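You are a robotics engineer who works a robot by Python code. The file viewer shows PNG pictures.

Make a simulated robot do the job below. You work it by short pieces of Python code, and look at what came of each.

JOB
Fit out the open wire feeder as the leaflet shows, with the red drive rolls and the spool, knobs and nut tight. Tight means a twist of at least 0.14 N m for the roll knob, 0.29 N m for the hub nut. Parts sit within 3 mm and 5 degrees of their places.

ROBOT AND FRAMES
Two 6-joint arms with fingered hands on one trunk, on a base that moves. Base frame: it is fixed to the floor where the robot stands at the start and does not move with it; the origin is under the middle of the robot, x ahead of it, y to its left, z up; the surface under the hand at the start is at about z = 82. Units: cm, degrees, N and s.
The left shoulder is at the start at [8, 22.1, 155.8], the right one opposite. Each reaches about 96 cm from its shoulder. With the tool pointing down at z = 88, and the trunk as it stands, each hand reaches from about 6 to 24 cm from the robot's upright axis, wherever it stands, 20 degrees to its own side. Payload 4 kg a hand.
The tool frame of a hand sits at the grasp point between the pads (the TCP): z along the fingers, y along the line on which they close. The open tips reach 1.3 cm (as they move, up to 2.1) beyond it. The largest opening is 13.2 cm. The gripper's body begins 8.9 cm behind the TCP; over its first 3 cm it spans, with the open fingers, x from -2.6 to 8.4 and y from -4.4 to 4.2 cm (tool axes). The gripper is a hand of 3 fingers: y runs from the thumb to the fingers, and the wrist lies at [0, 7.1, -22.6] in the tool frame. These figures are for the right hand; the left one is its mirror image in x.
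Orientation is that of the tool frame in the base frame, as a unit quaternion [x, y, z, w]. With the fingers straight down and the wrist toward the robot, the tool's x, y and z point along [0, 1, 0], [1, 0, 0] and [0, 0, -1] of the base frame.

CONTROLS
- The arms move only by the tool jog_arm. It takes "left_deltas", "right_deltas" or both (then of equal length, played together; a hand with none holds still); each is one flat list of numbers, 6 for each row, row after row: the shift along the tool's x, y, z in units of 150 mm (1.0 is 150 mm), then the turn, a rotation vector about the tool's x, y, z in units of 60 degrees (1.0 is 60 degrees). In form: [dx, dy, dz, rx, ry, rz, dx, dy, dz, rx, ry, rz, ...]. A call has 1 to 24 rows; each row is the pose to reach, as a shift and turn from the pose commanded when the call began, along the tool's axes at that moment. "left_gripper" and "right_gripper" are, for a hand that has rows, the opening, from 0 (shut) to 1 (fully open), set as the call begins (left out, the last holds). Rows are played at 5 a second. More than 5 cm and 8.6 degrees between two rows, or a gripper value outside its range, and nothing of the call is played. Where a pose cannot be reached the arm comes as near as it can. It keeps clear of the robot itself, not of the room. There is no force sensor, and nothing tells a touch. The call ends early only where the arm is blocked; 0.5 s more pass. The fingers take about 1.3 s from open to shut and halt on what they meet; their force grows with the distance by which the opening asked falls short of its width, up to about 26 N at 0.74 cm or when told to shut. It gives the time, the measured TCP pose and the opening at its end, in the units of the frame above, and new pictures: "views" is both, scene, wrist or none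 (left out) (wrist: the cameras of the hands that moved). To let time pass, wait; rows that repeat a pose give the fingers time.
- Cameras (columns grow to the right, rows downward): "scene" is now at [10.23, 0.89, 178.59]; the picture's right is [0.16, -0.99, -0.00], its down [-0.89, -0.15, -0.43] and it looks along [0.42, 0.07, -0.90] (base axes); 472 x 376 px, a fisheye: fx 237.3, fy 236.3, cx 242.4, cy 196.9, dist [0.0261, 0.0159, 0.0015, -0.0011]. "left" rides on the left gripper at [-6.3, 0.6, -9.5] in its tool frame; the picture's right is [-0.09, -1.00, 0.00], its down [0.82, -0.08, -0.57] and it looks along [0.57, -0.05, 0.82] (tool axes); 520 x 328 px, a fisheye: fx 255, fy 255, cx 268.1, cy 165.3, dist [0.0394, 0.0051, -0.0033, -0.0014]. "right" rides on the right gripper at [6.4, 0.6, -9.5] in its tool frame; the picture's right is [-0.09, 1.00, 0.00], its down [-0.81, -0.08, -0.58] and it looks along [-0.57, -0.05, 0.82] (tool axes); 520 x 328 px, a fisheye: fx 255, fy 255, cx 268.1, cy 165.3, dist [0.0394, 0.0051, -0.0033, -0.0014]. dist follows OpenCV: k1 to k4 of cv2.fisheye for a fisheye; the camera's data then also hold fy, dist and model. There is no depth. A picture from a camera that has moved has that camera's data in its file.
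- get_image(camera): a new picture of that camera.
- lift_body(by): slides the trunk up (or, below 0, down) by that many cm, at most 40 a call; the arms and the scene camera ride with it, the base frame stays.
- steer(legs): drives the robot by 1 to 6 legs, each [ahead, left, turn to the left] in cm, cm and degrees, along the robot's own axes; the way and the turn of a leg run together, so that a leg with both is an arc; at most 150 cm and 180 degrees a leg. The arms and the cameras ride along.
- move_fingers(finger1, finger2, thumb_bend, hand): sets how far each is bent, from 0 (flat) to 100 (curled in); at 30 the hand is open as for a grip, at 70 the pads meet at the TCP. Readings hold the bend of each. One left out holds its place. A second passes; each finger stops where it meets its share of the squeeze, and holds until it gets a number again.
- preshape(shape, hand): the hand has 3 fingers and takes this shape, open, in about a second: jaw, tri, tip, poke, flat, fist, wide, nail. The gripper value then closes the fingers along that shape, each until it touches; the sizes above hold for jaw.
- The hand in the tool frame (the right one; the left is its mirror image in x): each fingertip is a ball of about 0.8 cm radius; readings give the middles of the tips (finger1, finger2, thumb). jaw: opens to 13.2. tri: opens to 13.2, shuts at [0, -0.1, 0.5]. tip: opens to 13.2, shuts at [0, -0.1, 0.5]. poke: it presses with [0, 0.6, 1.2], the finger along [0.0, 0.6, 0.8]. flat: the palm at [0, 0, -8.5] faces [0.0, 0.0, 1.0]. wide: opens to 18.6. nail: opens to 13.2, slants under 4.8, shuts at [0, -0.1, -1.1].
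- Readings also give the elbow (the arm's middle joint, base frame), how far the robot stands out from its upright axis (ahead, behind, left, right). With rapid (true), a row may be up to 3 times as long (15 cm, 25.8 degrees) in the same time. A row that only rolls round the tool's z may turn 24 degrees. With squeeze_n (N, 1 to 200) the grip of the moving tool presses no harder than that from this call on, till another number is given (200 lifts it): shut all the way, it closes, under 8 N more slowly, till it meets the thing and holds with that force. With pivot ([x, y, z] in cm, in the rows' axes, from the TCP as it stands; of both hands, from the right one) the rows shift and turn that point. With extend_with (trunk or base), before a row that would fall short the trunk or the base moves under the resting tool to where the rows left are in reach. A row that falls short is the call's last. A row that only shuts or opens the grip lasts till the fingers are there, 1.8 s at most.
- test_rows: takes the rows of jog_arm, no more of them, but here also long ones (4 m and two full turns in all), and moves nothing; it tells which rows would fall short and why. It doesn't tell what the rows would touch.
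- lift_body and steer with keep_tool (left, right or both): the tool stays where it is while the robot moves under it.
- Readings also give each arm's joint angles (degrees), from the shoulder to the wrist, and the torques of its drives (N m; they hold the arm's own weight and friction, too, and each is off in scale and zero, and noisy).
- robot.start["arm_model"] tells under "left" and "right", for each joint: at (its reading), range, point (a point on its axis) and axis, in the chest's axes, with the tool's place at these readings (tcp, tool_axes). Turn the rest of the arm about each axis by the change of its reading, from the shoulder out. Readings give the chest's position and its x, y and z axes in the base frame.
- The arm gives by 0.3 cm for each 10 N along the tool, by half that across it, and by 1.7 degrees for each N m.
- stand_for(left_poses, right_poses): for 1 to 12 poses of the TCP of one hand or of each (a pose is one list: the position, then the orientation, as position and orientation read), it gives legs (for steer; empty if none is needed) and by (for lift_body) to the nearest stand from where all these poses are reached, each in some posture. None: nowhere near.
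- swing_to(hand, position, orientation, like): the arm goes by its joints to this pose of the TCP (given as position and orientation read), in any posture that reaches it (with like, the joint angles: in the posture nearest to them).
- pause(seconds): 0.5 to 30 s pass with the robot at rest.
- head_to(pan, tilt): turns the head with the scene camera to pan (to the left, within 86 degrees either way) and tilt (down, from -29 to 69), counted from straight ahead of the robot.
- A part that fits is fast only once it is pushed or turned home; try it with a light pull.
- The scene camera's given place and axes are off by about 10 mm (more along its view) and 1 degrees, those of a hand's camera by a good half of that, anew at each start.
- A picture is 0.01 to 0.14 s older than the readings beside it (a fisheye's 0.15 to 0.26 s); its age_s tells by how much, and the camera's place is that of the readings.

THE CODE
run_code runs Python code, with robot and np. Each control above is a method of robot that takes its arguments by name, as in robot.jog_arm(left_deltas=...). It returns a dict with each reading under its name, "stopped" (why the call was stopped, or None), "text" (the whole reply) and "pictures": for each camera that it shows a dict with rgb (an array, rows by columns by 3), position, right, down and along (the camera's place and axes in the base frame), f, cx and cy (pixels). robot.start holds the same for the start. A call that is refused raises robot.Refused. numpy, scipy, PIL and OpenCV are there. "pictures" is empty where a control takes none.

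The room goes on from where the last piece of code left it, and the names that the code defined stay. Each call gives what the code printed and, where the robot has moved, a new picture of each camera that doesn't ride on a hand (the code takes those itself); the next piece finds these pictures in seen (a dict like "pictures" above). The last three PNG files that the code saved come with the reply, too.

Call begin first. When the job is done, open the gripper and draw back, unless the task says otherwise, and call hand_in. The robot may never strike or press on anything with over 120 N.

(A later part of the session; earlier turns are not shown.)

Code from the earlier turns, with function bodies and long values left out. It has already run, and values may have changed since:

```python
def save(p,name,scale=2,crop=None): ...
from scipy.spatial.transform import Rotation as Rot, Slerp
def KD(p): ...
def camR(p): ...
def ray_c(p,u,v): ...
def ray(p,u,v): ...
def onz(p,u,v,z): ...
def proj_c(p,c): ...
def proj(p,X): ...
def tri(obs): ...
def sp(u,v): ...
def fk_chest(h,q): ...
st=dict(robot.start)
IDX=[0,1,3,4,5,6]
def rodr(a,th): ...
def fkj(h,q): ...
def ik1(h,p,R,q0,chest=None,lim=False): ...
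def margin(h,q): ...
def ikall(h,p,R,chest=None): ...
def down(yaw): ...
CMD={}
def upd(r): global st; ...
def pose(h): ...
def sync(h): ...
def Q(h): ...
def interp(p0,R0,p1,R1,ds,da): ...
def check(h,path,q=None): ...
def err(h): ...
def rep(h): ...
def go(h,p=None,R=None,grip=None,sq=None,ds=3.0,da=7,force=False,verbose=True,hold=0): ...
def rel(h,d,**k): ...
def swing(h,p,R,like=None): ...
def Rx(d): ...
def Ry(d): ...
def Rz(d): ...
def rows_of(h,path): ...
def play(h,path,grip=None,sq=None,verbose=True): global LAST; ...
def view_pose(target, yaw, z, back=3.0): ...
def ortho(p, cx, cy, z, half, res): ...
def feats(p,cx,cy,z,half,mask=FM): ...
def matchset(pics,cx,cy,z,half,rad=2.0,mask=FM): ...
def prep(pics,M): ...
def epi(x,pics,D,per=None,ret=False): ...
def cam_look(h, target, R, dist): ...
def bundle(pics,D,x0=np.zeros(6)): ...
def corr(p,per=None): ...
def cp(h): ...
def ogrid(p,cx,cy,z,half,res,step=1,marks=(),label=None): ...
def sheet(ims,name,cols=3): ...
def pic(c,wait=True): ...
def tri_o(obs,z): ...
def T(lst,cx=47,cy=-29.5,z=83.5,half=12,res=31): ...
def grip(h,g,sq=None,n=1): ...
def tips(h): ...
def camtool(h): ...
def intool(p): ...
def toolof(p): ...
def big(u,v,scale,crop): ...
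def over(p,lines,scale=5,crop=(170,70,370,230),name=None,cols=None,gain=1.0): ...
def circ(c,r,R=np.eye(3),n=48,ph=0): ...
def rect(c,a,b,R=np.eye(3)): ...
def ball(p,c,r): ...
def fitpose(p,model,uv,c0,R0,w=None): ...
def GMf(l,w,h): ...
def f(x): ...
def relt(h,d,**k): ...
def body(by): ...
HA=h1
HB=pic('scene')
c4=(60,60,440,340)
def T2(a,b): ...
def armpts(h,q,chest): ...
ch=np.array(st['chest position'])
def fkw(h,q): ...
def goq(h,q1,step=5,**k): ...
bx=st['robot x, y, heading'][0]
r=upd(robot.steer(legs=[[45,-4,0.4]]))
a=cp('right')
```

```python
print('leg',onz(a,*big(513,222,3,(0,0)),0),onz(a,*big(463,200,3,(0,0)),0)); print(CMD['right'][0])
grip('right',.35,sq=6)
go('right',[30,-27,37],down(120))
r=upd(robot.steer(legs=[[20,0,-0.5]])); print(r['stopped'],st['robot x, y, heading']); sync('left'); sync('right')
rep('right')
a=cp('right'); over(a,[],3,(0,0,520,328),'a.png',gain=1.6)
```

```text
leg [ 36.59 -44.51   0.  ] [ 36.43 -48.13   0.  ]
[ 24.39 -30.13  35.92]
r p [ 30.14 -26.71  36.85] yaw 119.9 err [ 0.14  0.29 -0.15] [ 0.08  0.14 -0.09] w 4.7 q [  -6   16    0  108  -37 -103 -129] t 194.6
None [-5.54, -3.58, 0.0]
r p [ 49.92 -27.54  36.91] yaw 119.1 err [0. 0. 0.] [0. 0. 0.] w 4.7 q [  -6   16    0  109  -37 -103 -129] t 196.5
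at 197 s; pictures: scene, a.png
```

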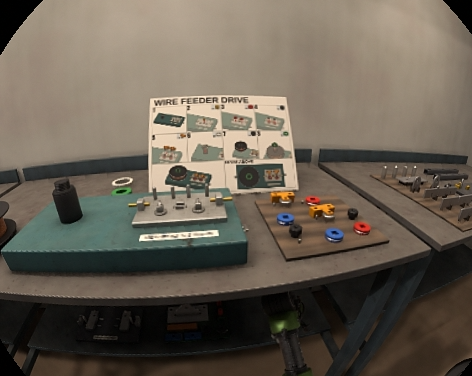

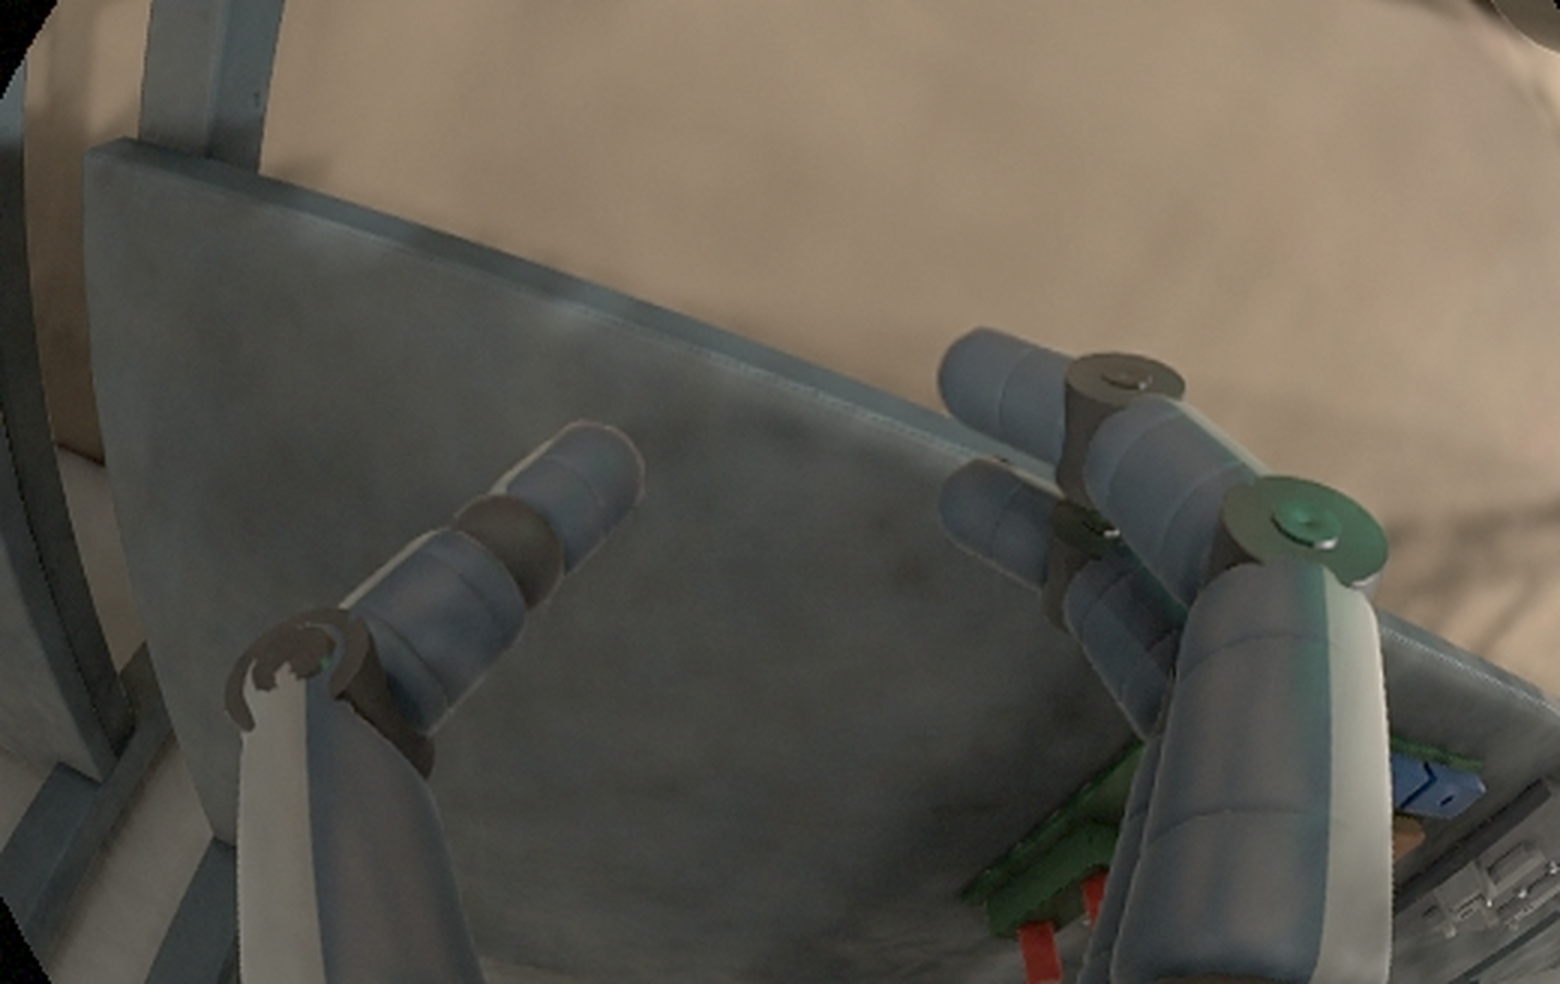

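```python
go('right',[64,-29,37],down(115),ds=2)
a0=cp('right')
r=upd(robot.steer(legs=[[12,0,0]])); print(r['stopped'],st['robot x, y, heading']); sync('left'); sync('right')
rep('right'); print(st['right_elbow'])
a=cp('right'); over(a,[],3,(0,0,520,328),'a.png',gain=1.6)
```

```text
r p [ 63.9  -28.98  36.87] yaw 115.3 err [-0.1   0.02 -0.13] [-0.25  0.06  0.29] w 4.73 q [  -3   37    0   75  -37  -93 -121] t 199.1
None [6.42, -3.73, -0.2]
r p [ 75.94 -29.09  36.84] yaw 115.3 err [0. 0. 0.] [0. 0. 0.] w 4.73 q [  -3   37    0   75  -37  -93 -121] t 201.2
[39.73, -24.53, 50.27]
at 202 s; pictures: scene, a.png
```

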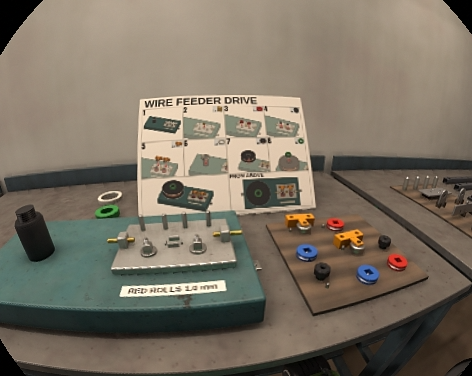

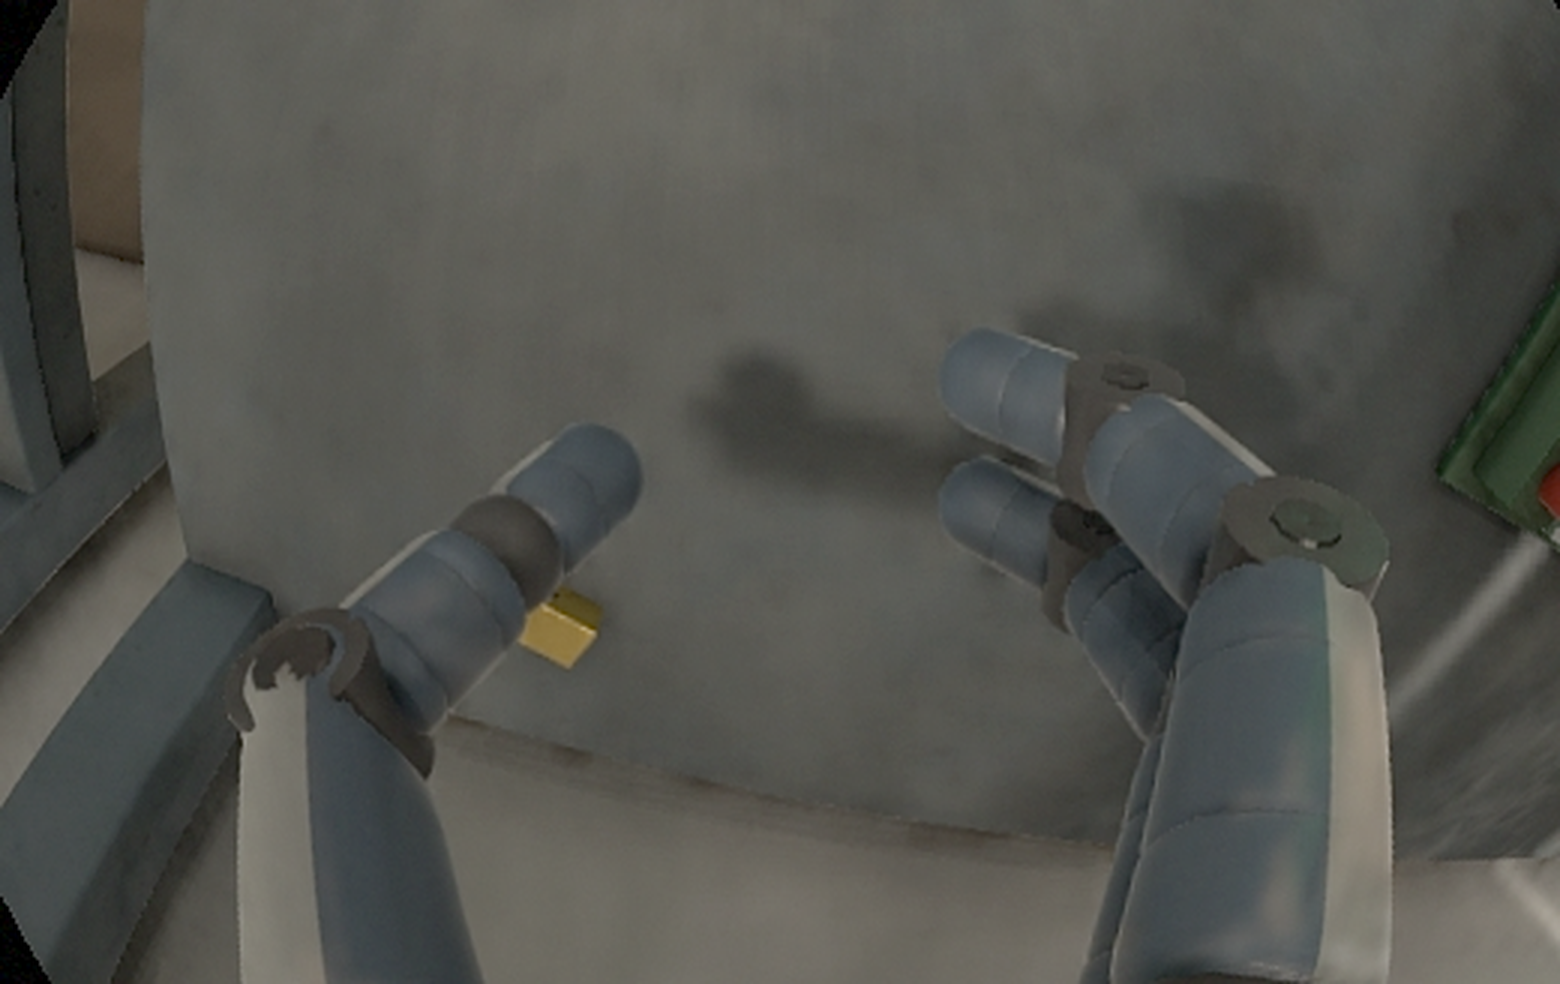

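```python
print('blk',onz(a,*big(560,637,3,(0,0)),28.5),'leg',onz(a,*big(272,600,3,(0,0)),27.5),onz(a,*big(190,560,3,(0,0)),27.5),'back',onz(a,*big(700,780,3,(0,0)),27.5))
V=[a]
go('right',[80,-33,35],down(120),ds=2); V.append(cp('right'))
over(V[-1],[],3,(0,0,520,328),'a.png',gain=1.6)
```

```text
blk [ 90.61 -32.73  28.5 ] leg [ 95.14 -45.23  27.5 ] [ 94.6 -49.4  27.5] back [ 98.61 -25.6   27.5 ]
r p [ 80.   -33.12  35.11] yaw 119.9 err [ 0.   -0.12  0.11] [ 0.    0.   -0.09] w 4.73 q [   1   42    0   62  -34  -82 -123] t 202.8
at 203 s; pictures: scene, a.png
```

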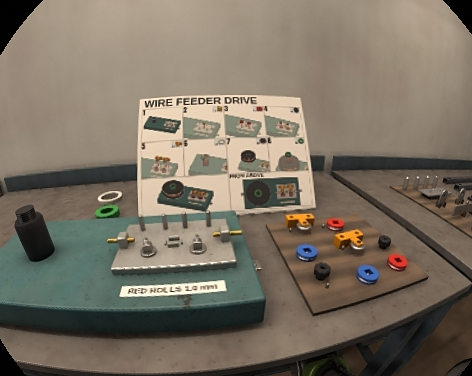

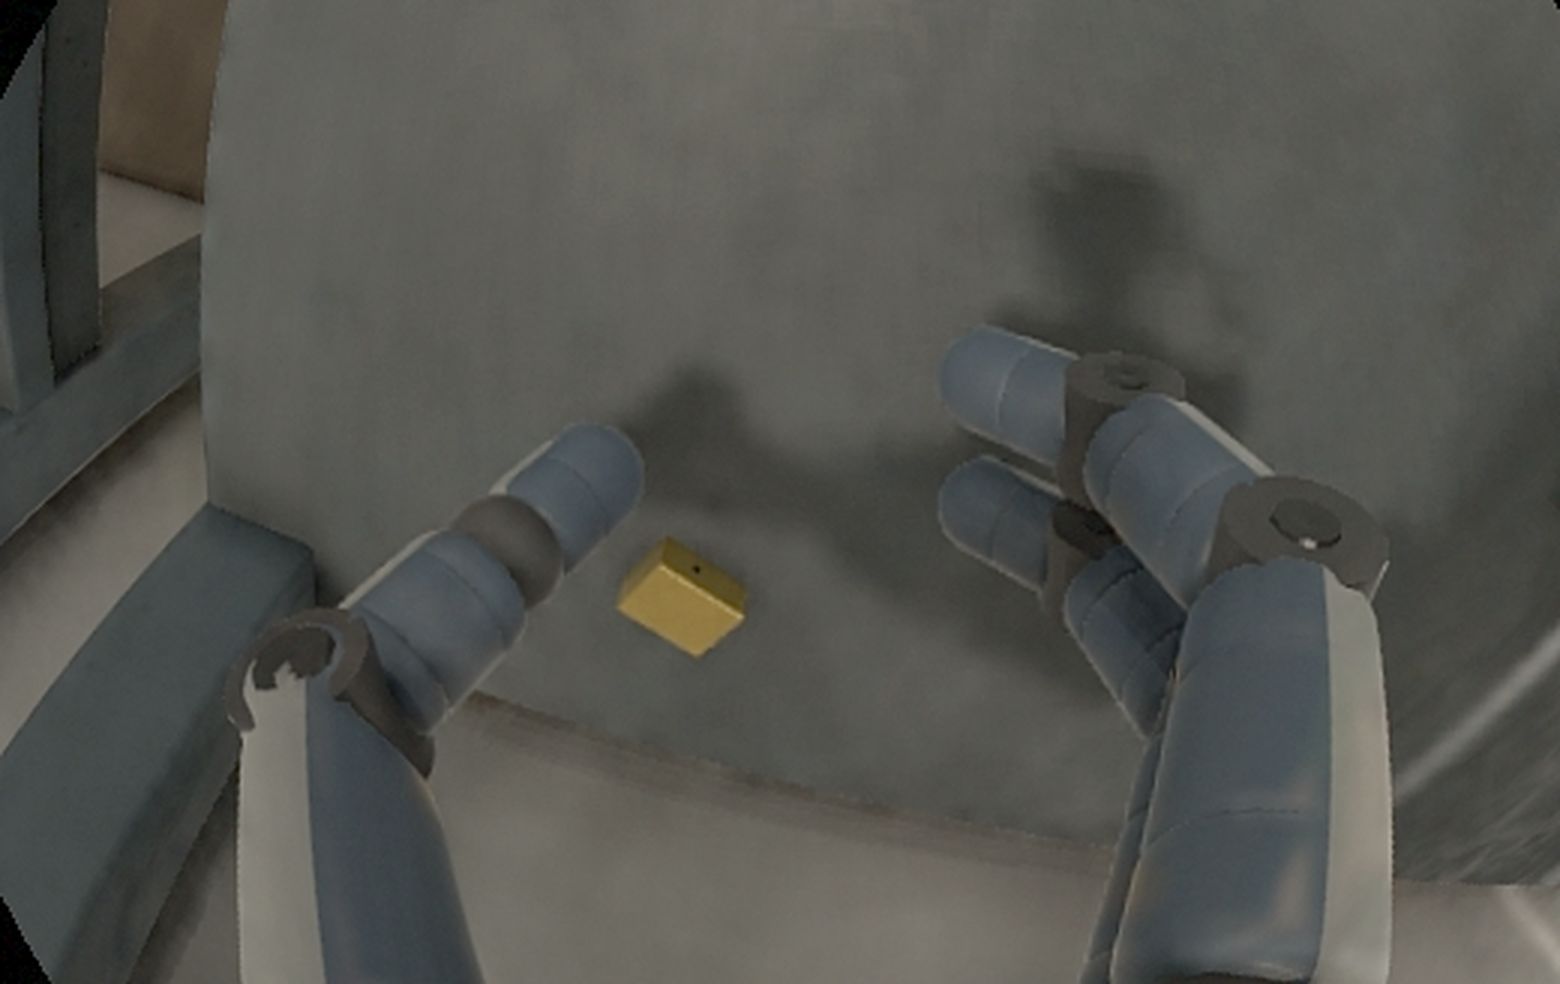

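```python
B3=lambda u,v: big(u,v,3,(0,0))
print(tri([(V[0],*B3(569,668)),(V[1],*B3(697,657))]))
print(tri([(V[0],*B3(190,560)),(V[1],*B3(208,502))]))
go('right',[83,-30,36],down(150),ds=2); V.append(cp('right'))
over(V[-1],[],3,(0,0,520,328),'a.png',gain=1.6)
```

```text
(array([ 88.23, -31.99,  31.61]), [array([-0. , -0.8]), array([-0. ,  0.9])])
(array([ 90.  , -46.04,  31.01]), [array([-0.2, -0.7]), array([0.2, 0.9])])
r p [ 82.98 -30.02  36.07] yaw 150.0 err [-0.02 -0.02  0.07] [-0. -0.  0.] w 4.73 q [   0   44    0   62  -20  -70 -150] t 204.9
at 205 s; pictures: scene, a.png
```

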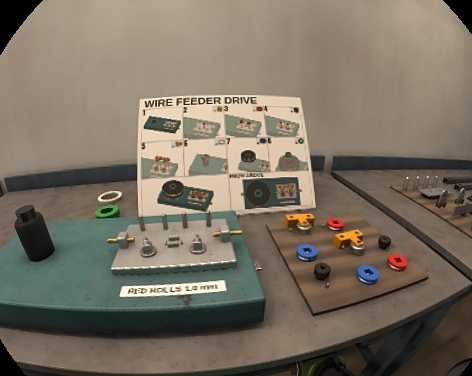

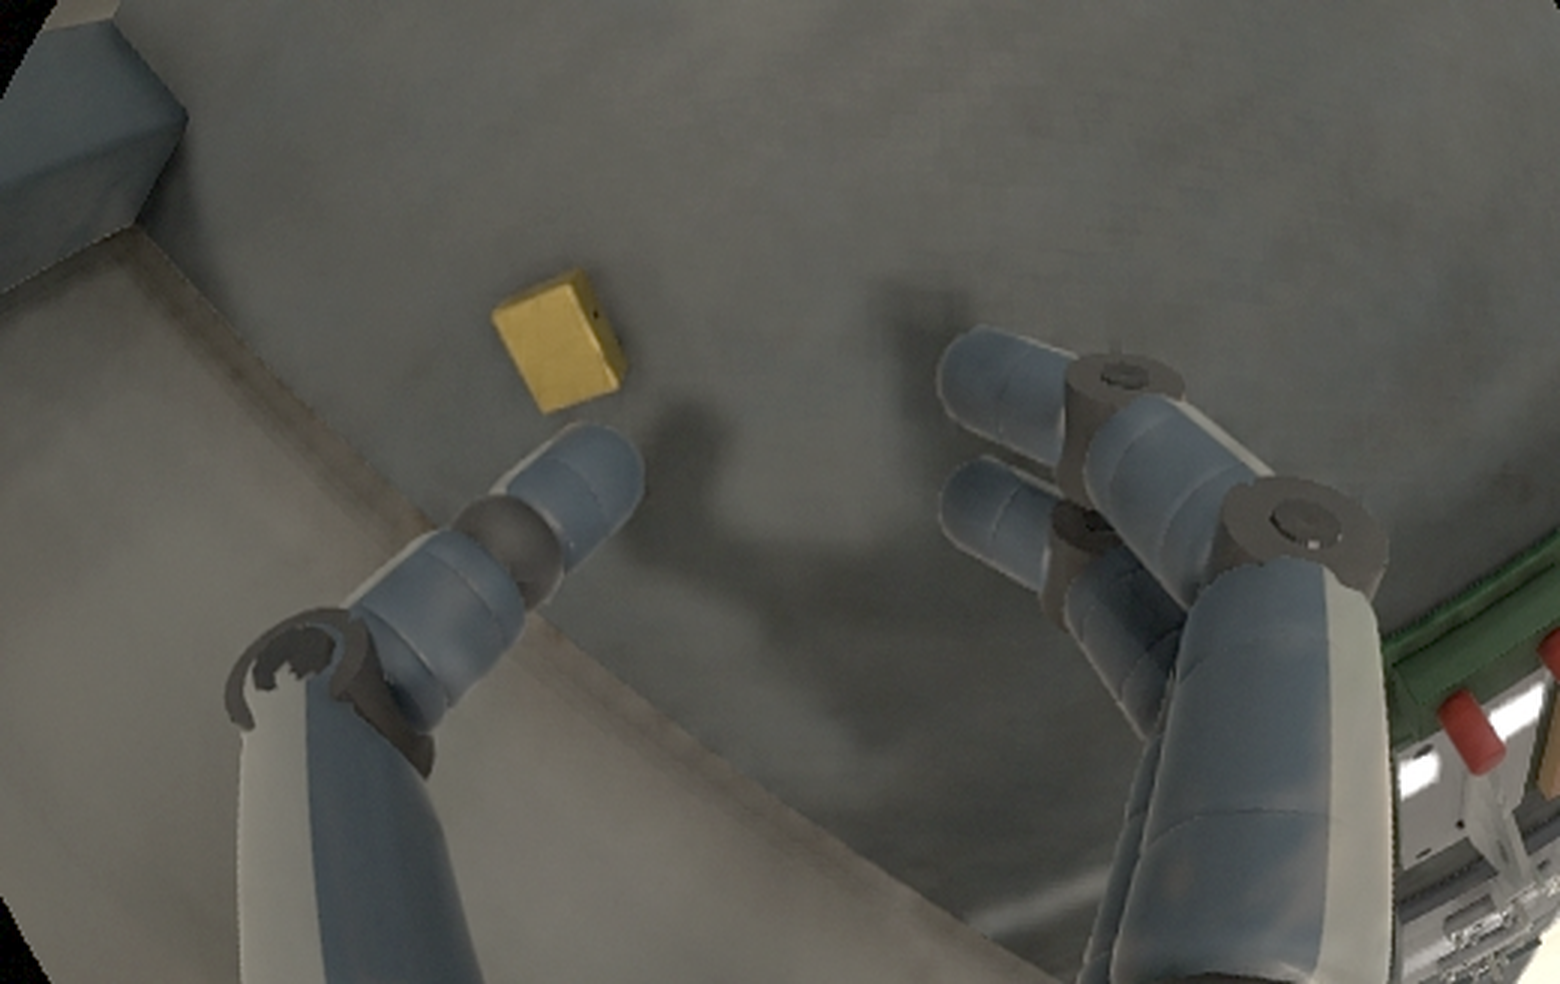

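```python
cs=[((617,607),(492,318)),((665,561),(570,283)),((744,616),(619,389)),((697,657),(544,414))]
for a_,b_ in cs: print(tri([(V[1],*B3(*a_)),(V[2],*B3(*b_))]))
print('hole',tri([(V[1],*B3(697,569)),(V[2],*B3(596,314))]))
print('leg',tri([(V[0],*B3(190,560)),(V[1],*B3(208,502)),(V[2],*B3(113,20))]),tri([(V[0],*B3(272,600)),(V[1],*B3(312,548)),(V[2],*B3(188,115))]))
print('back edge',onz(V[2],*B3(137,225),30.3),onz(V[2],*B3(540,613),30.3))
```

```text
(array([ 88.  , -34.23,  30.96]), [array([0.9, 0.3]), array([-0.8, -0.8])])
(array([ 86.07, -33.64,  30.91]), [array([0.2, 0.1]), array([-0.2, -0.2])])
(array([ 86.84, -31.22,  31.  ]), [array([1. , 0.4]), array([-0.8, -0.9])])
(array([ 88.6 , -31.84,  31.17]), [array([0.8, 0.3]), array([-0.7, -0.7])])
hole (array([ 86.25, -32.76,  30.58]), [array([0.7, 0.2]), array([-0.5, -0.5])])
leg (array([ 90.84, -46.58,  30.32]), [array([ 0.6, -0.7]), array([0.2, 1.2]), array([-0.7, -1. ])]) (array([ 90.5 , -42.75,  30.81]), [array([-0.1, -1.9]), array([-0.2,  2.6]), array([ 0.3, -0.2])])
back edge [ 94.5  -42.69  30.3 ] [ 94.17 -27.08  30.3 ]
at 205 s; pictures: none, as the robot has not moved
```

```python
for z in (34,29.7): print(check('right',interp(*CMD['right'],np.array([87.35,-32.73,z]),down(163.3),3,7)))
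upd(robot.preshape(shape='nail',hand='right')); grip('right',.23,sq=5); tips('right')
```

```text
(np.float64(7.300260690542615), np.float64(12.621906480766619), array([   4.27,   53.62,    0.  ,   38.65,   -9.65,  -53.38, -164.7 ]))
(np.float64(9.78823778307003), np.float64(17.026481788055808), array([   4.26,   56.65,    0.  ,   25.42,  -11.31,  -43.35, -162.21]))
w 3.05 nail [66.0, 67.0, 48.0] [[1.2, 2.32, -1.27], [-1.16, 2.09, -1.23], [0.05, -2.22, -1.26]]
at 209 s; pictures: scene
```

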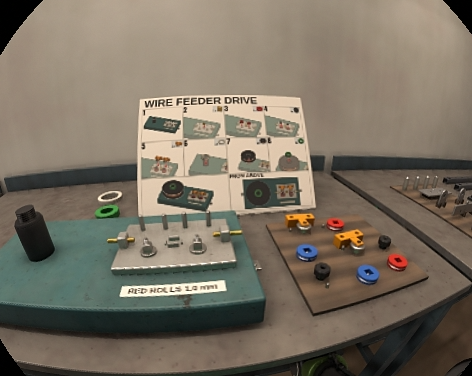

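```python
go('right',[81,-31,38.5],down(150),ds=2)
body(-2.5)
r=upd(robot.steer(legs=[[2,0,0]])); print(r['stopped'],st['robot x, y, heading']); sync('left'); sync('right')
rep('right')
go('right',[87.35,-32.73,34],down(163.3),ds=1.5); a=cp('right'); V.append(a)
cr=(190,30,340,190)
over(a,[rect([87.35,-32.73,31.05],2.5,1.9,Rz(73.3))],7,cr,'a.png',gain=1.5)
```

```text
r p [ 80.9  -31.12  38.52] yaw 150.0 err [-0.1  -0.12  0.02] [ 0.16 -0.04  0.  ] w 3.02 q [   2   41    0   71  -18  -76 -153] t 210.2
None [8.2, -3.69, -0.5]
r p [ 82.88 -30.99  36.01] yaw 150.0 err [0. 0. 0.] [0. 0. 0.] w 3.06 q [   1   41    0   71  -18  -76 -153] t 212.4
r p [ 87.43 -32.72  34.14] yaw 163.2 err [0.08 0.01 0.14] [-0.3   0.21 -0.13] w 3.06 q [   4   48    0   54   -9  -63 -166] t 213.7
at 214 s; pictures: scene, a.png
```

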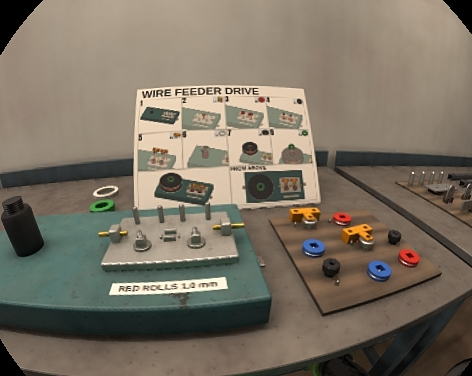

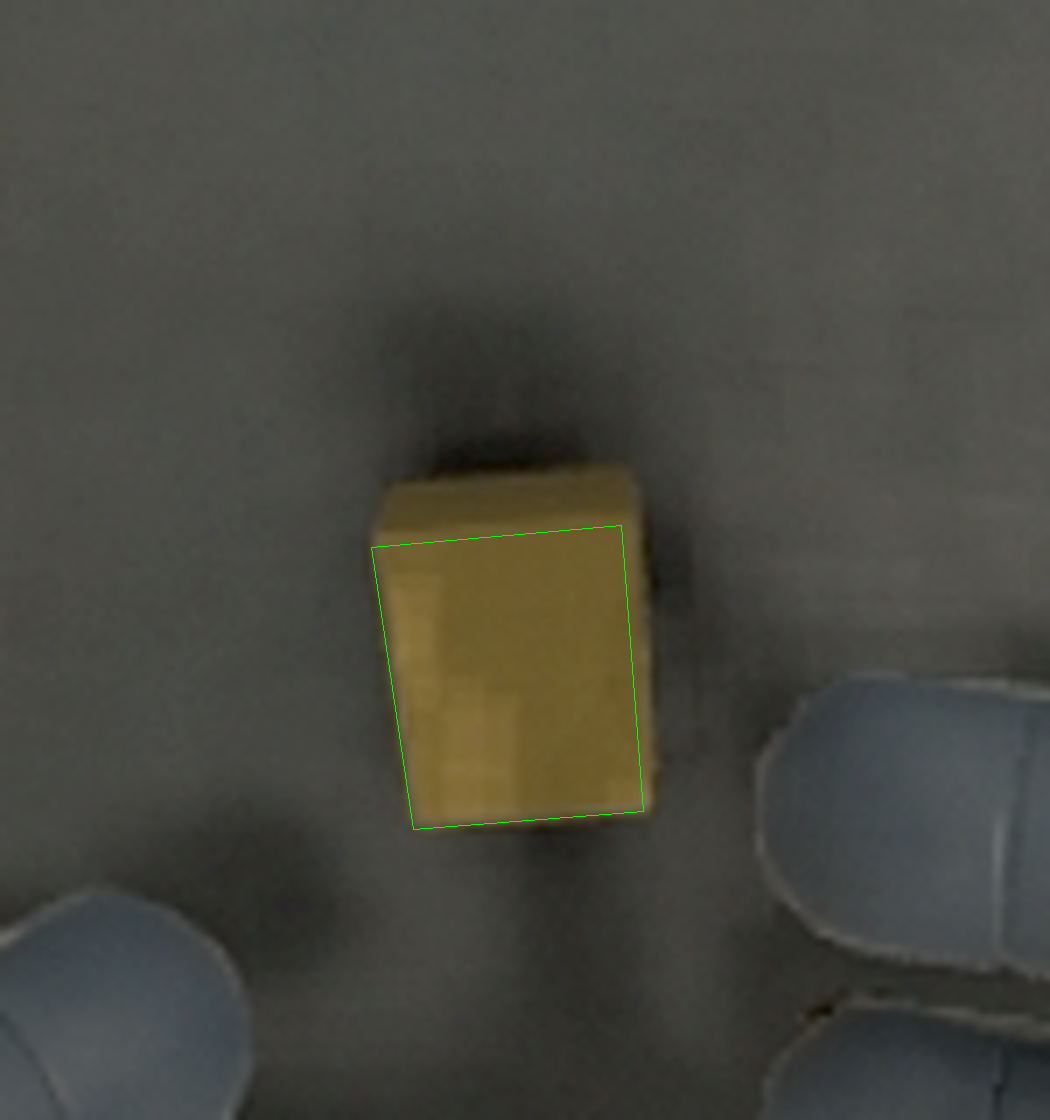

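```python
go('right',[87.3,-32.73,31.2],down(163.3),ds=.8); D_=[cp('right')]; print(st['right_joint torques'])
for z in (30.4,30.0):
    go('right',[87.3,-32.73,z],ds=.4); D_.append(cp('right')); print(st['right_joint torques'],toolof(D_[-1])[0]); tips('right')
cr=(200,80,330,230)
sheet([over(q,[rect([87.3,-32.73,31.05],2.6,2.0,Rz(73.3))],4.5,cr,gain=1.5) for q in D_],'a.png')
```

```text
r p [ 87.29 -32.7   31.33] yaw 163.2 err [-0.01  0.03  0.13] [-0.14  0.18 -0.13] w 3.06 q [   4   47    0   51  -10  -59 -166] t 215.3
[0.05, 14.59, 1.45, 6.67, -0.26, 0.4, -0.02]
r p [ 87.29 -32.76  30.39] yaw 163.2 err [-0.01 -0.03 -0.01] [-0.21  0.28 -0.13] w 3.06 q [   4   47    0   49  -10  -58 -165] t 216.6
[0.38, 15.15, 0.99, 7.0, -0.18, 0.45, -0.05] [ 87.34 -32.7   30.35]
w 3.06 nail [66.0, 66.0, 48.0] [[1.11, 2.29, -1.11], [-1.16, 2.31, -1.11], [0.01, -2.39, -1.24]]
r p [ 87.37 -32.64  30.04] yaw 163.2 err [0.07 0.09 0.04] [-0.14  0.18 -0.13] w 3.06 q [   4   47    0   48  -10  -57 -165] t 217.8
[1.25, 14.93, 1.75, 6.57, -0.12, 0.42, 0.07] [ 87.29 -32.68  30.03]
w 3.06 nail [66.0, 66.0, 48.0] [[1.11, 2.29, -1.11], [-1.16, 2.31, -1.11], [0.01, -2.39, -1.24]]
at 218 s; pictures: scene, a.png
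```

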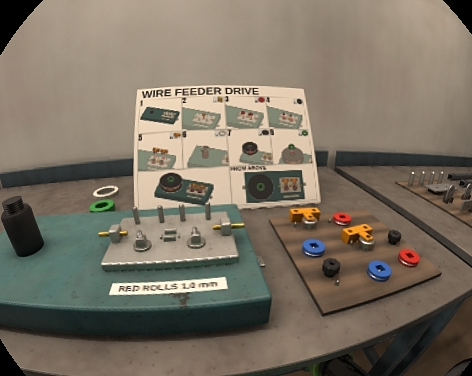

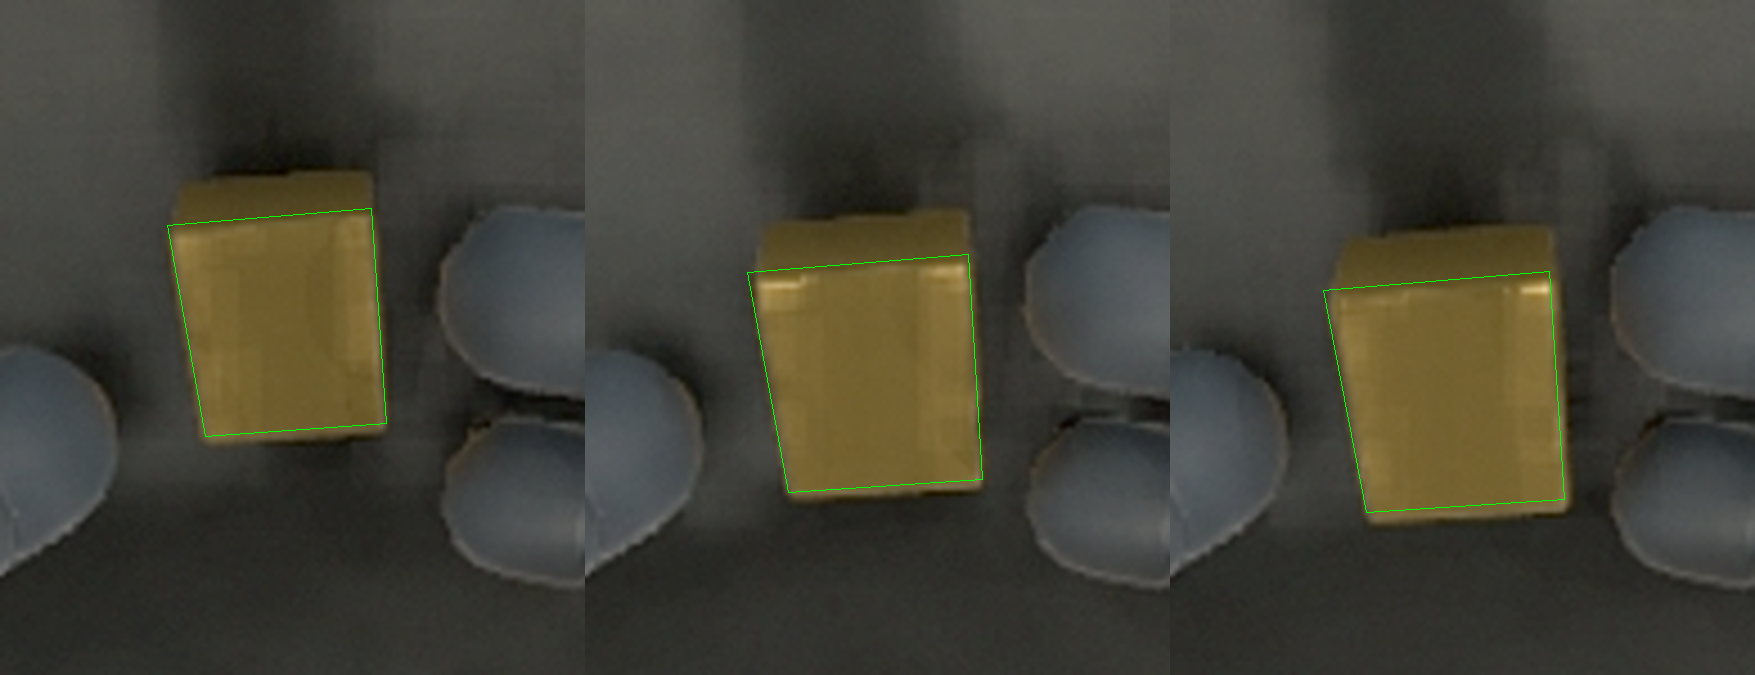

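```python
def tq(h): return np.array(st[h+'_joint torques'])[IDX]
def wrench(h,d):
    _,_,J,_=fkj(h,Q(h)); A=np.c_[J[:3].T/100,J[3:].T/20]; return A
def force(h,t0):
    # external force (N) on the TCP from torque change, assuming pure force
    _,_,J,_=fkj(h,Q(h)); A=J[:3].T/100; w=np.array([.3,.3,.2,.08,.06,.05])
    return -np.linalg.lstsq(A/w[:,None],(tq(h)-t0)/w,rcond=None)[0]
t0_=tq('right')
rel('right',[0.02,.1,0],verbose=False)
for k in range(6):
    rel('right',[0,0,-.13],verbose=False); upd(robot.pause(seconds=.5))
    f_=force('right',t0_); print(CMD['right'][0],pose('right')[0],tq('right'),f_,np.array(st['right_fingertips'])[:,2])
    if f_[2]>2: break
a=cp('right'); over(a,[rect([87.3,-32.68,31.05],2.6,2.0,Rz(73.3))],6,(170,80,370,230),'a.png',gain=1.5)
```

```text
[ 87.32 -32.63  29.87] [ 87.36 -32.74  29.84] [-0.21 14.4   6.02 -0.13  0.41  0.04] [-0.24 -0.53  1.05] [-1.11 -1.11 -1.24]
[ 87.32 -32.63  29.74] [ 87.41 -32.72  29.81] [ 0.42 14.31  5.96  0.03  0.34  0.04] [ 0.05 -0.61  1.05] [-1.11 -1.11 -1.24]
[ 87.32 -32.63  29.61] [ 87.42 -32.72  29.79] [-1.11 13.17  4.3   0.2   0.06  0.02] [ 0.6  -1.63  3.27] [-1.11 -1.11 -1.24]
at 222 s; pictures: scene, a.png
```

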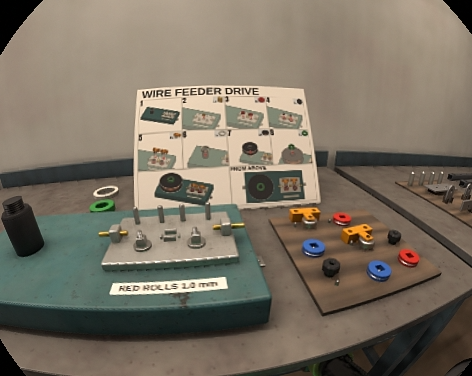

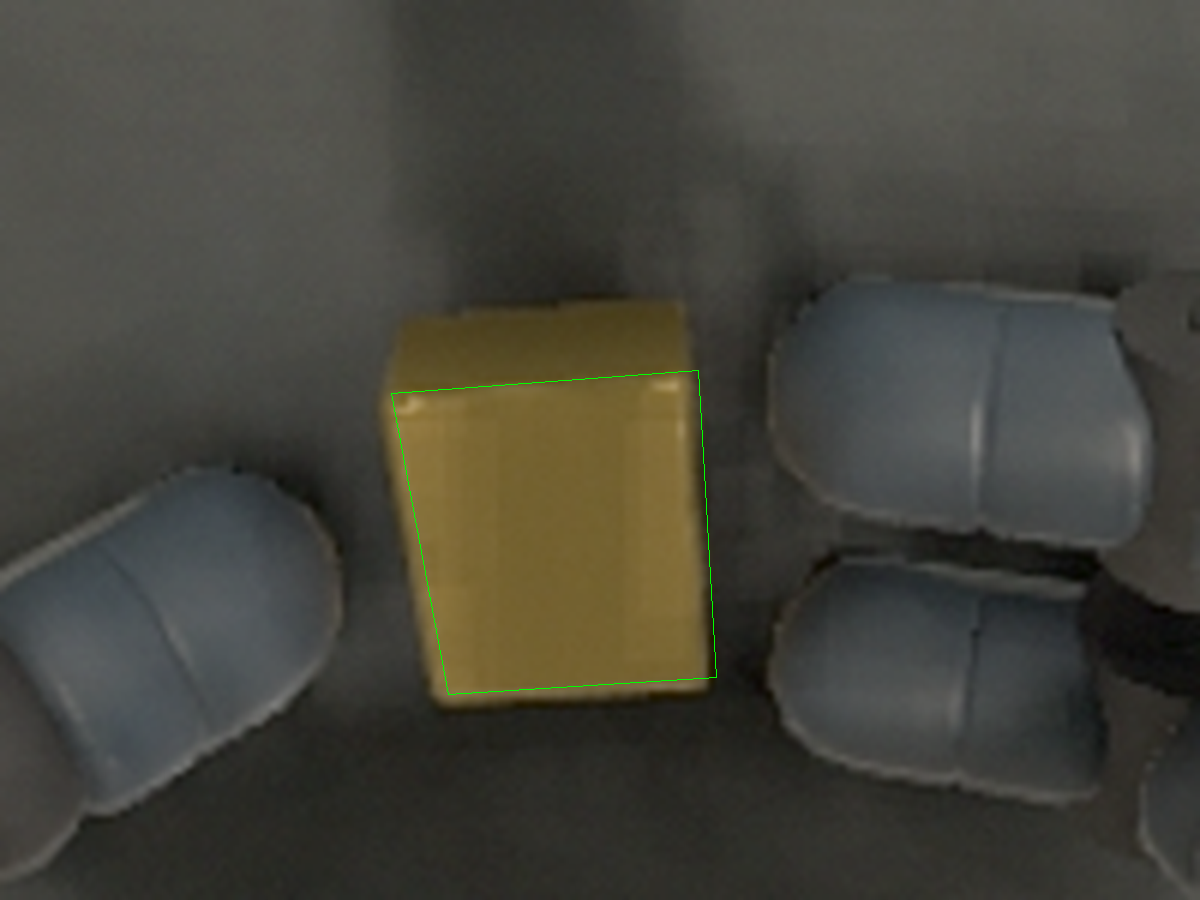

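```python
grip('right',0,sq=5,n=4); tips('right'); a=cp('right'); print(force('right',t0_))
rel('right',[0,0,.5],ds=.25); b=cp('right'); tips('right')
upd(robot.pause(seconds=4)); c_=cp('right'); tips('right')
sheet([over(intool(q),[],4.5,(200,80,330,230),gain=1.5) for q in (a,b,c_)],'a.png')
```

```text
w 1.74 nail [71.0, 71.0, 50.0] [[1.19, 1.61, -1.17], [-1.2, 1.63, -1.13], [0.01, -1.73, -1.35]]
[ 2.26 -0.4   0.86]
r p [ 87.28 -32.7   30.13] yaw 163.2 err [-0.04 -0.07  0.02] [-0.14  0.18 -0.13] w 1.7 q [   4   47    0   49  -10  -57 -165] t 225.2
w 1.7 nail [71.0, 71.0, 50.0] [[1.19, 1.61, -1.17], [-1.2, 1.63, -1.13], [0.01, -1.73, -1.35]]
w 1.7 nail [71.0, 71.0, 50.0] [[1.19, 1.61, -1.17], [-1.2, 1.63, -1.13], [0.01, -1.73, -1.35]]
at 230 s; pictures: scene, a.png
```

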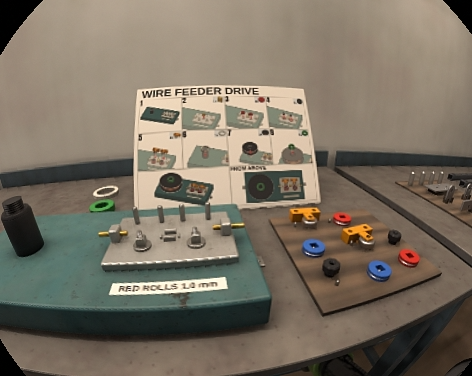

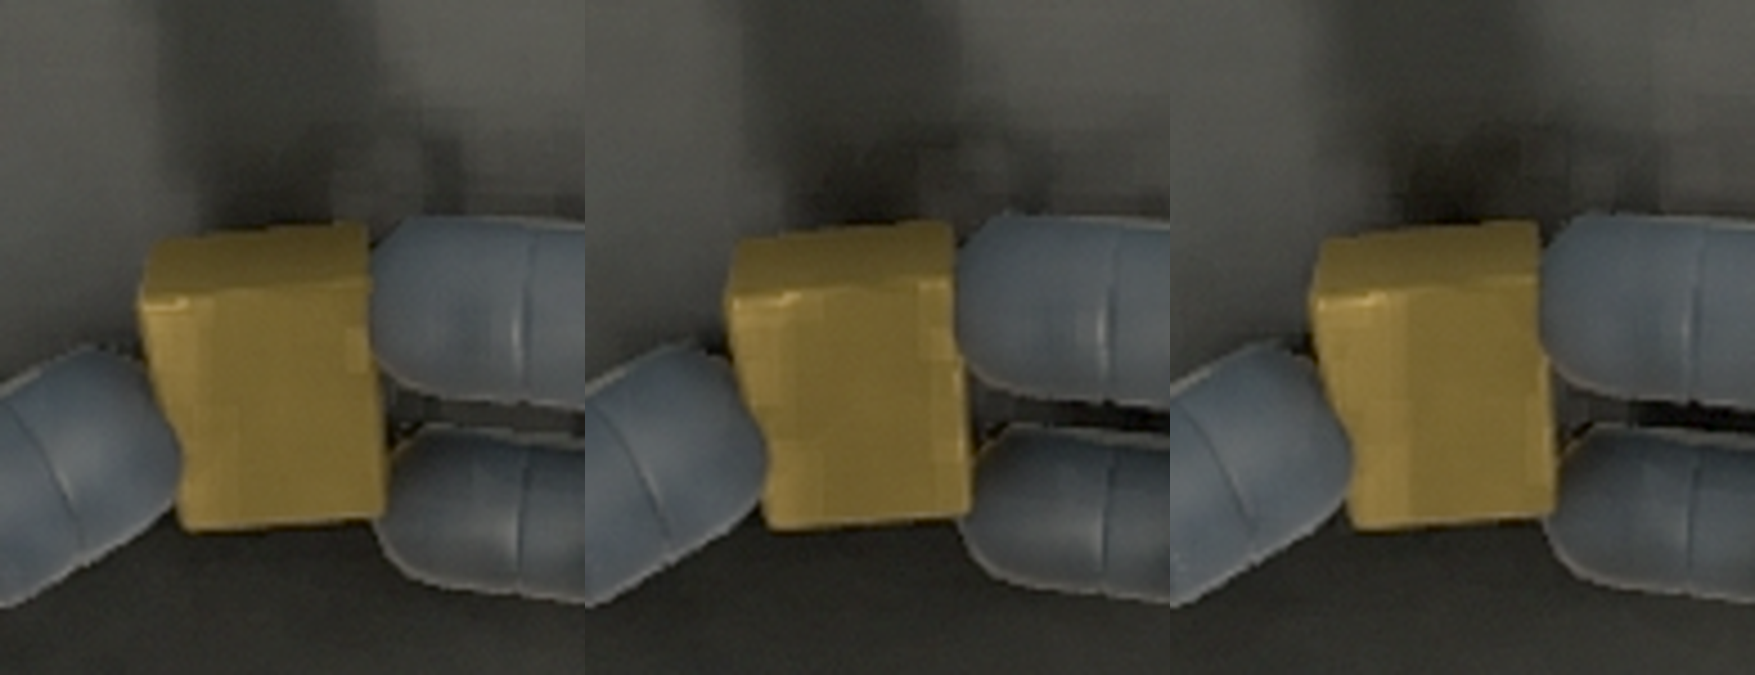

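```python
rel('right',[0,0,.6],ds=.3)
go('right',[78,-30,30.9],down(150),ds=1.0,da=3); d1=cp('right'); tips('right')
rel('right',[0,0,2],ds=2); rel('right',[0,0,-1.8],ds=2)
go('right',[68,-28,31.1],down(135),ds=2.0,da=5); d2=cp('right'); tips('right')
sheet([over(intool(q),[],4.5,(200,80,330,230),gain=1.5) for q in (c_,d1,d2)],'a.png')
```

```text
r p [ 87.34 -32.72  30.67] yaw 163.2 err [ 0.02 -0.09 -0.04] [-0.14  0.18 -0.13] w 1.7 q [   4   47    0   49  -10  -58 -165] t 230.9
r p [ 77.9  -30.09  30.93] yaw 149.8 err [-0.1  -0.09  0.03] [-0.45 -0.13 -0.16] w 1.7 q [   0   30    0   81  -19  -75 -152] t 233.3
w 1.7 nail [71.0, 71.0, 50.0] [[1.19, 1.61, -1.17], [-1.2, 1.63, -1.13], [0.03, -1.68, -1.15]]
r p [ 77.97 -30.06  32.93] yaw 150.0 err [-0.03 -0.06  0.03] [-0.36 -0.07  0.  ] w 1.7 q [   0   31    0   82  -19  -78 -153] t 234.5
r p [ 78.05 -30.16  31.07] yaw 150.0 err [ 0.05 -0.16 -0.03] [-0.36 -0.07  0.  ] w 1.7 q [   0   30    0   80  -19  -75 -152] t 235.2
r p [ 67.99 -27.94  31.01] yaw 134.9 err [-0.01  0.06 -0.09] [-0.12 -0.3  -0.08] w 1.69 q [  -4   17    0  101  -29  -89 -138] t 236.8
w 1.69 nail [71.0, 71.0, 50.0] [[1.19, 1.61, -1.17], [-1.2, 1.63, -1.13], [0.03, -1.68, -1.15]]
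at 237 s; pictures: scene, a.png
```

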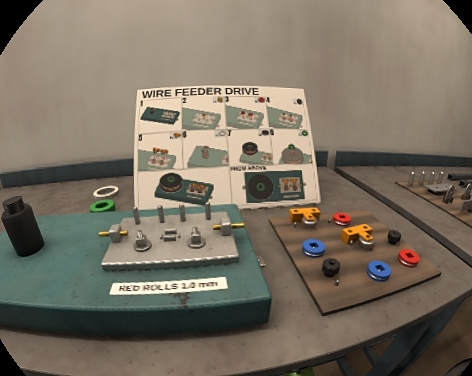

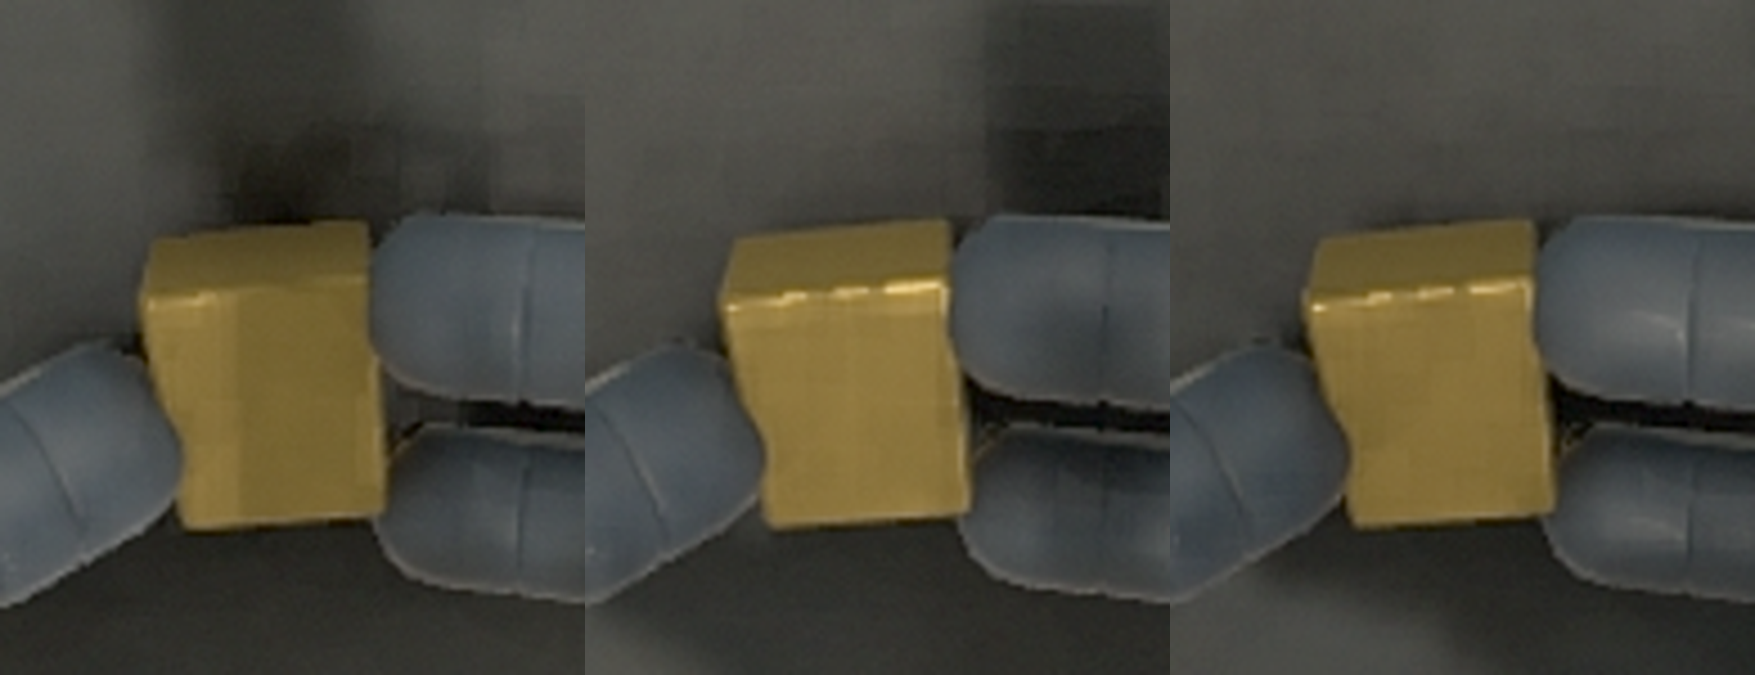

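```python
def held(h,lo):
    w=st[h+'_gripper_width']
    if w<lo: raise Exception('LOST part, width %.2f'%w)
go('right',[58,-27,35],down(120),ds=1.5,da=4); held('right',1.4)
r=upd(robot.steer(legs=[[-46,0,0]])); print(r['stopped'],st['robot x, y, heading']); sync('left'); sync('right'); rep('right'); held('right',1.4)
print(st['stands out'])
body(40); held('right',1.4); body(155.8-st['chest position'][2]); rep('right'); rep('left'); held('right',1.4)
d3=cp('right'); sheet([over(intool(q),[],4.5,(200,80,330,230),gain=1.5) for q in (d2,d3)],'a.png')
```

```text
r p [ 58.1  -26.93  35.  ] yaw 119.8 err [0.1  0.07 0.  ] [-0.3 -0.2 -0.2] w 1.68 q [  -8    9    0  120  -38 -106 -131] t 239.4
None [-37.02, -3.56, -0.1]
r p [ 12.55 -26.7   35.03] yaw 120.1 err [0. 0. 0.] [0. 0. 0.] w 1.65 q [  -8    9    0  120  -38 -106 -131] t 242.0
[54.5, 29.0, 86.5, 30.1]
r p [ 12.56 -26.76 115.4 ] yaw 120.0 err [0. 0. 0.] [0. 0. 0.] w 1.64 q [  -8    9    0  120  -39 -107 -131] t 253.4
l p [-34.55  79.6  110.97] yaw 94.7 err [0. 0. 0.] [0. 0. 0.] w 13.19 q [ 95   5   0 100   0 -70   0] t 253.4
at 254 s; pictures: scene, a.png
```

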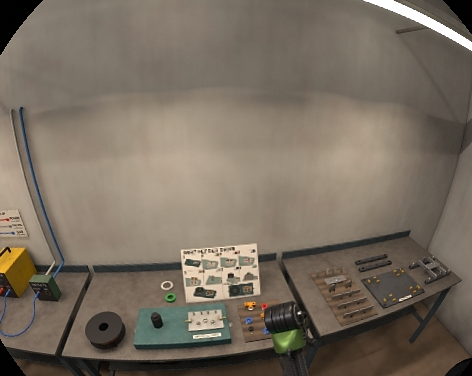

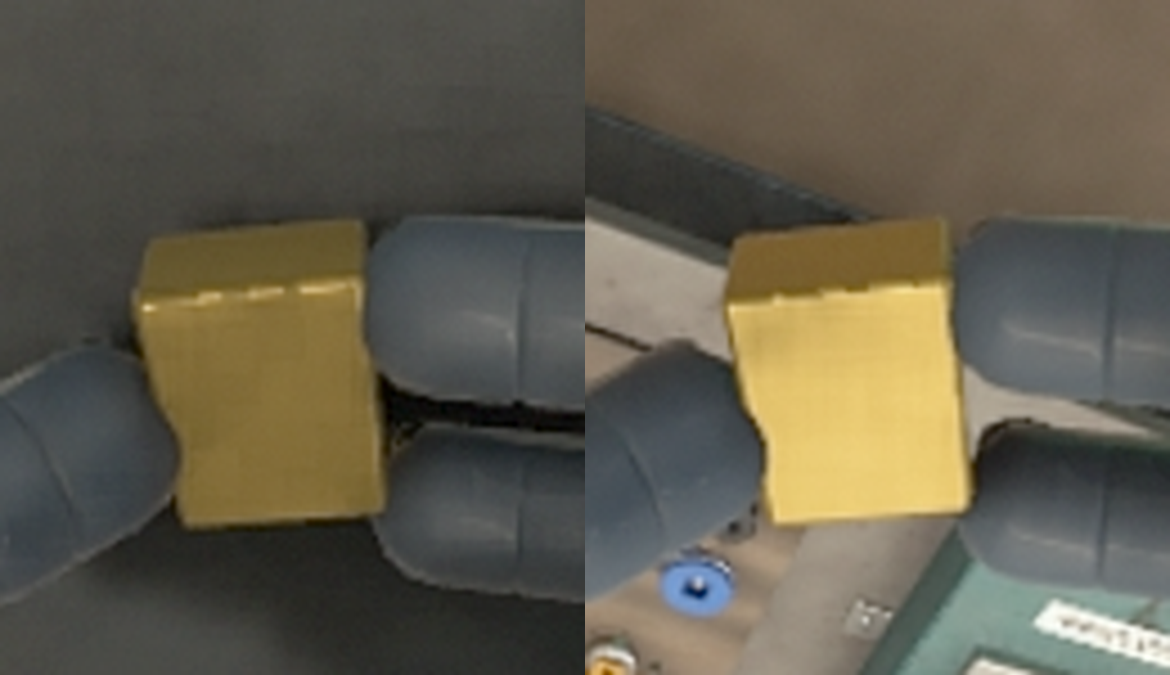

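```python
go('right',[10,-30,97],down(115),ds=2); held('right',1.4)
r=upd(robot.steer(legs=[[42,0,0]])); print(r['stopped'],st['robot x, y, heading']); sync('left'); sync('right'); rep('right'); held('right',1.4)
go('right',[63,-41,88],down(90),ds=1.5,da=4); held('right',1.4)
go('right',[63,-41,82.7],ds=1); d4=cp('right'); t0_=tq('right')
save(d4,'a.png',3)
```

```text
r p [ 10.07 -30.15  96.84] yaw 115.1 err [ 0.07 -0.15 -0.16] [-0.05  0.22  0.07] w 1.68 q [  -3   -3    0  101  -37  -83 -113] t 256.3
None [4.62, -4.34, 0.1]
r p [ 52.1  -30.08  96.82] yaw 115.2 err [0. 0. 0.] [0. 0. 0.] w 1.65 q [  -3   -3    0  102  -37  -83 -113] t 258.9
r p [ 62.88 -40.96  87.89] yaw 89.9 err [-0.12  0.04 -0.11] [ 0.   -0.   -0.11] w 1.66 q [  9  24   0  51 -42 -73 -87] t 261.8
r p [ 62.87 -41.01  82.58] yaw 89.9 err [-0.13 -0.01 -0.12] [-0.11 -0.11 -0.11] w 1.66 q [  9  33   0  26 -47 -61 -75] t 263.7
at 264 s; pictures: scene, a.png
```

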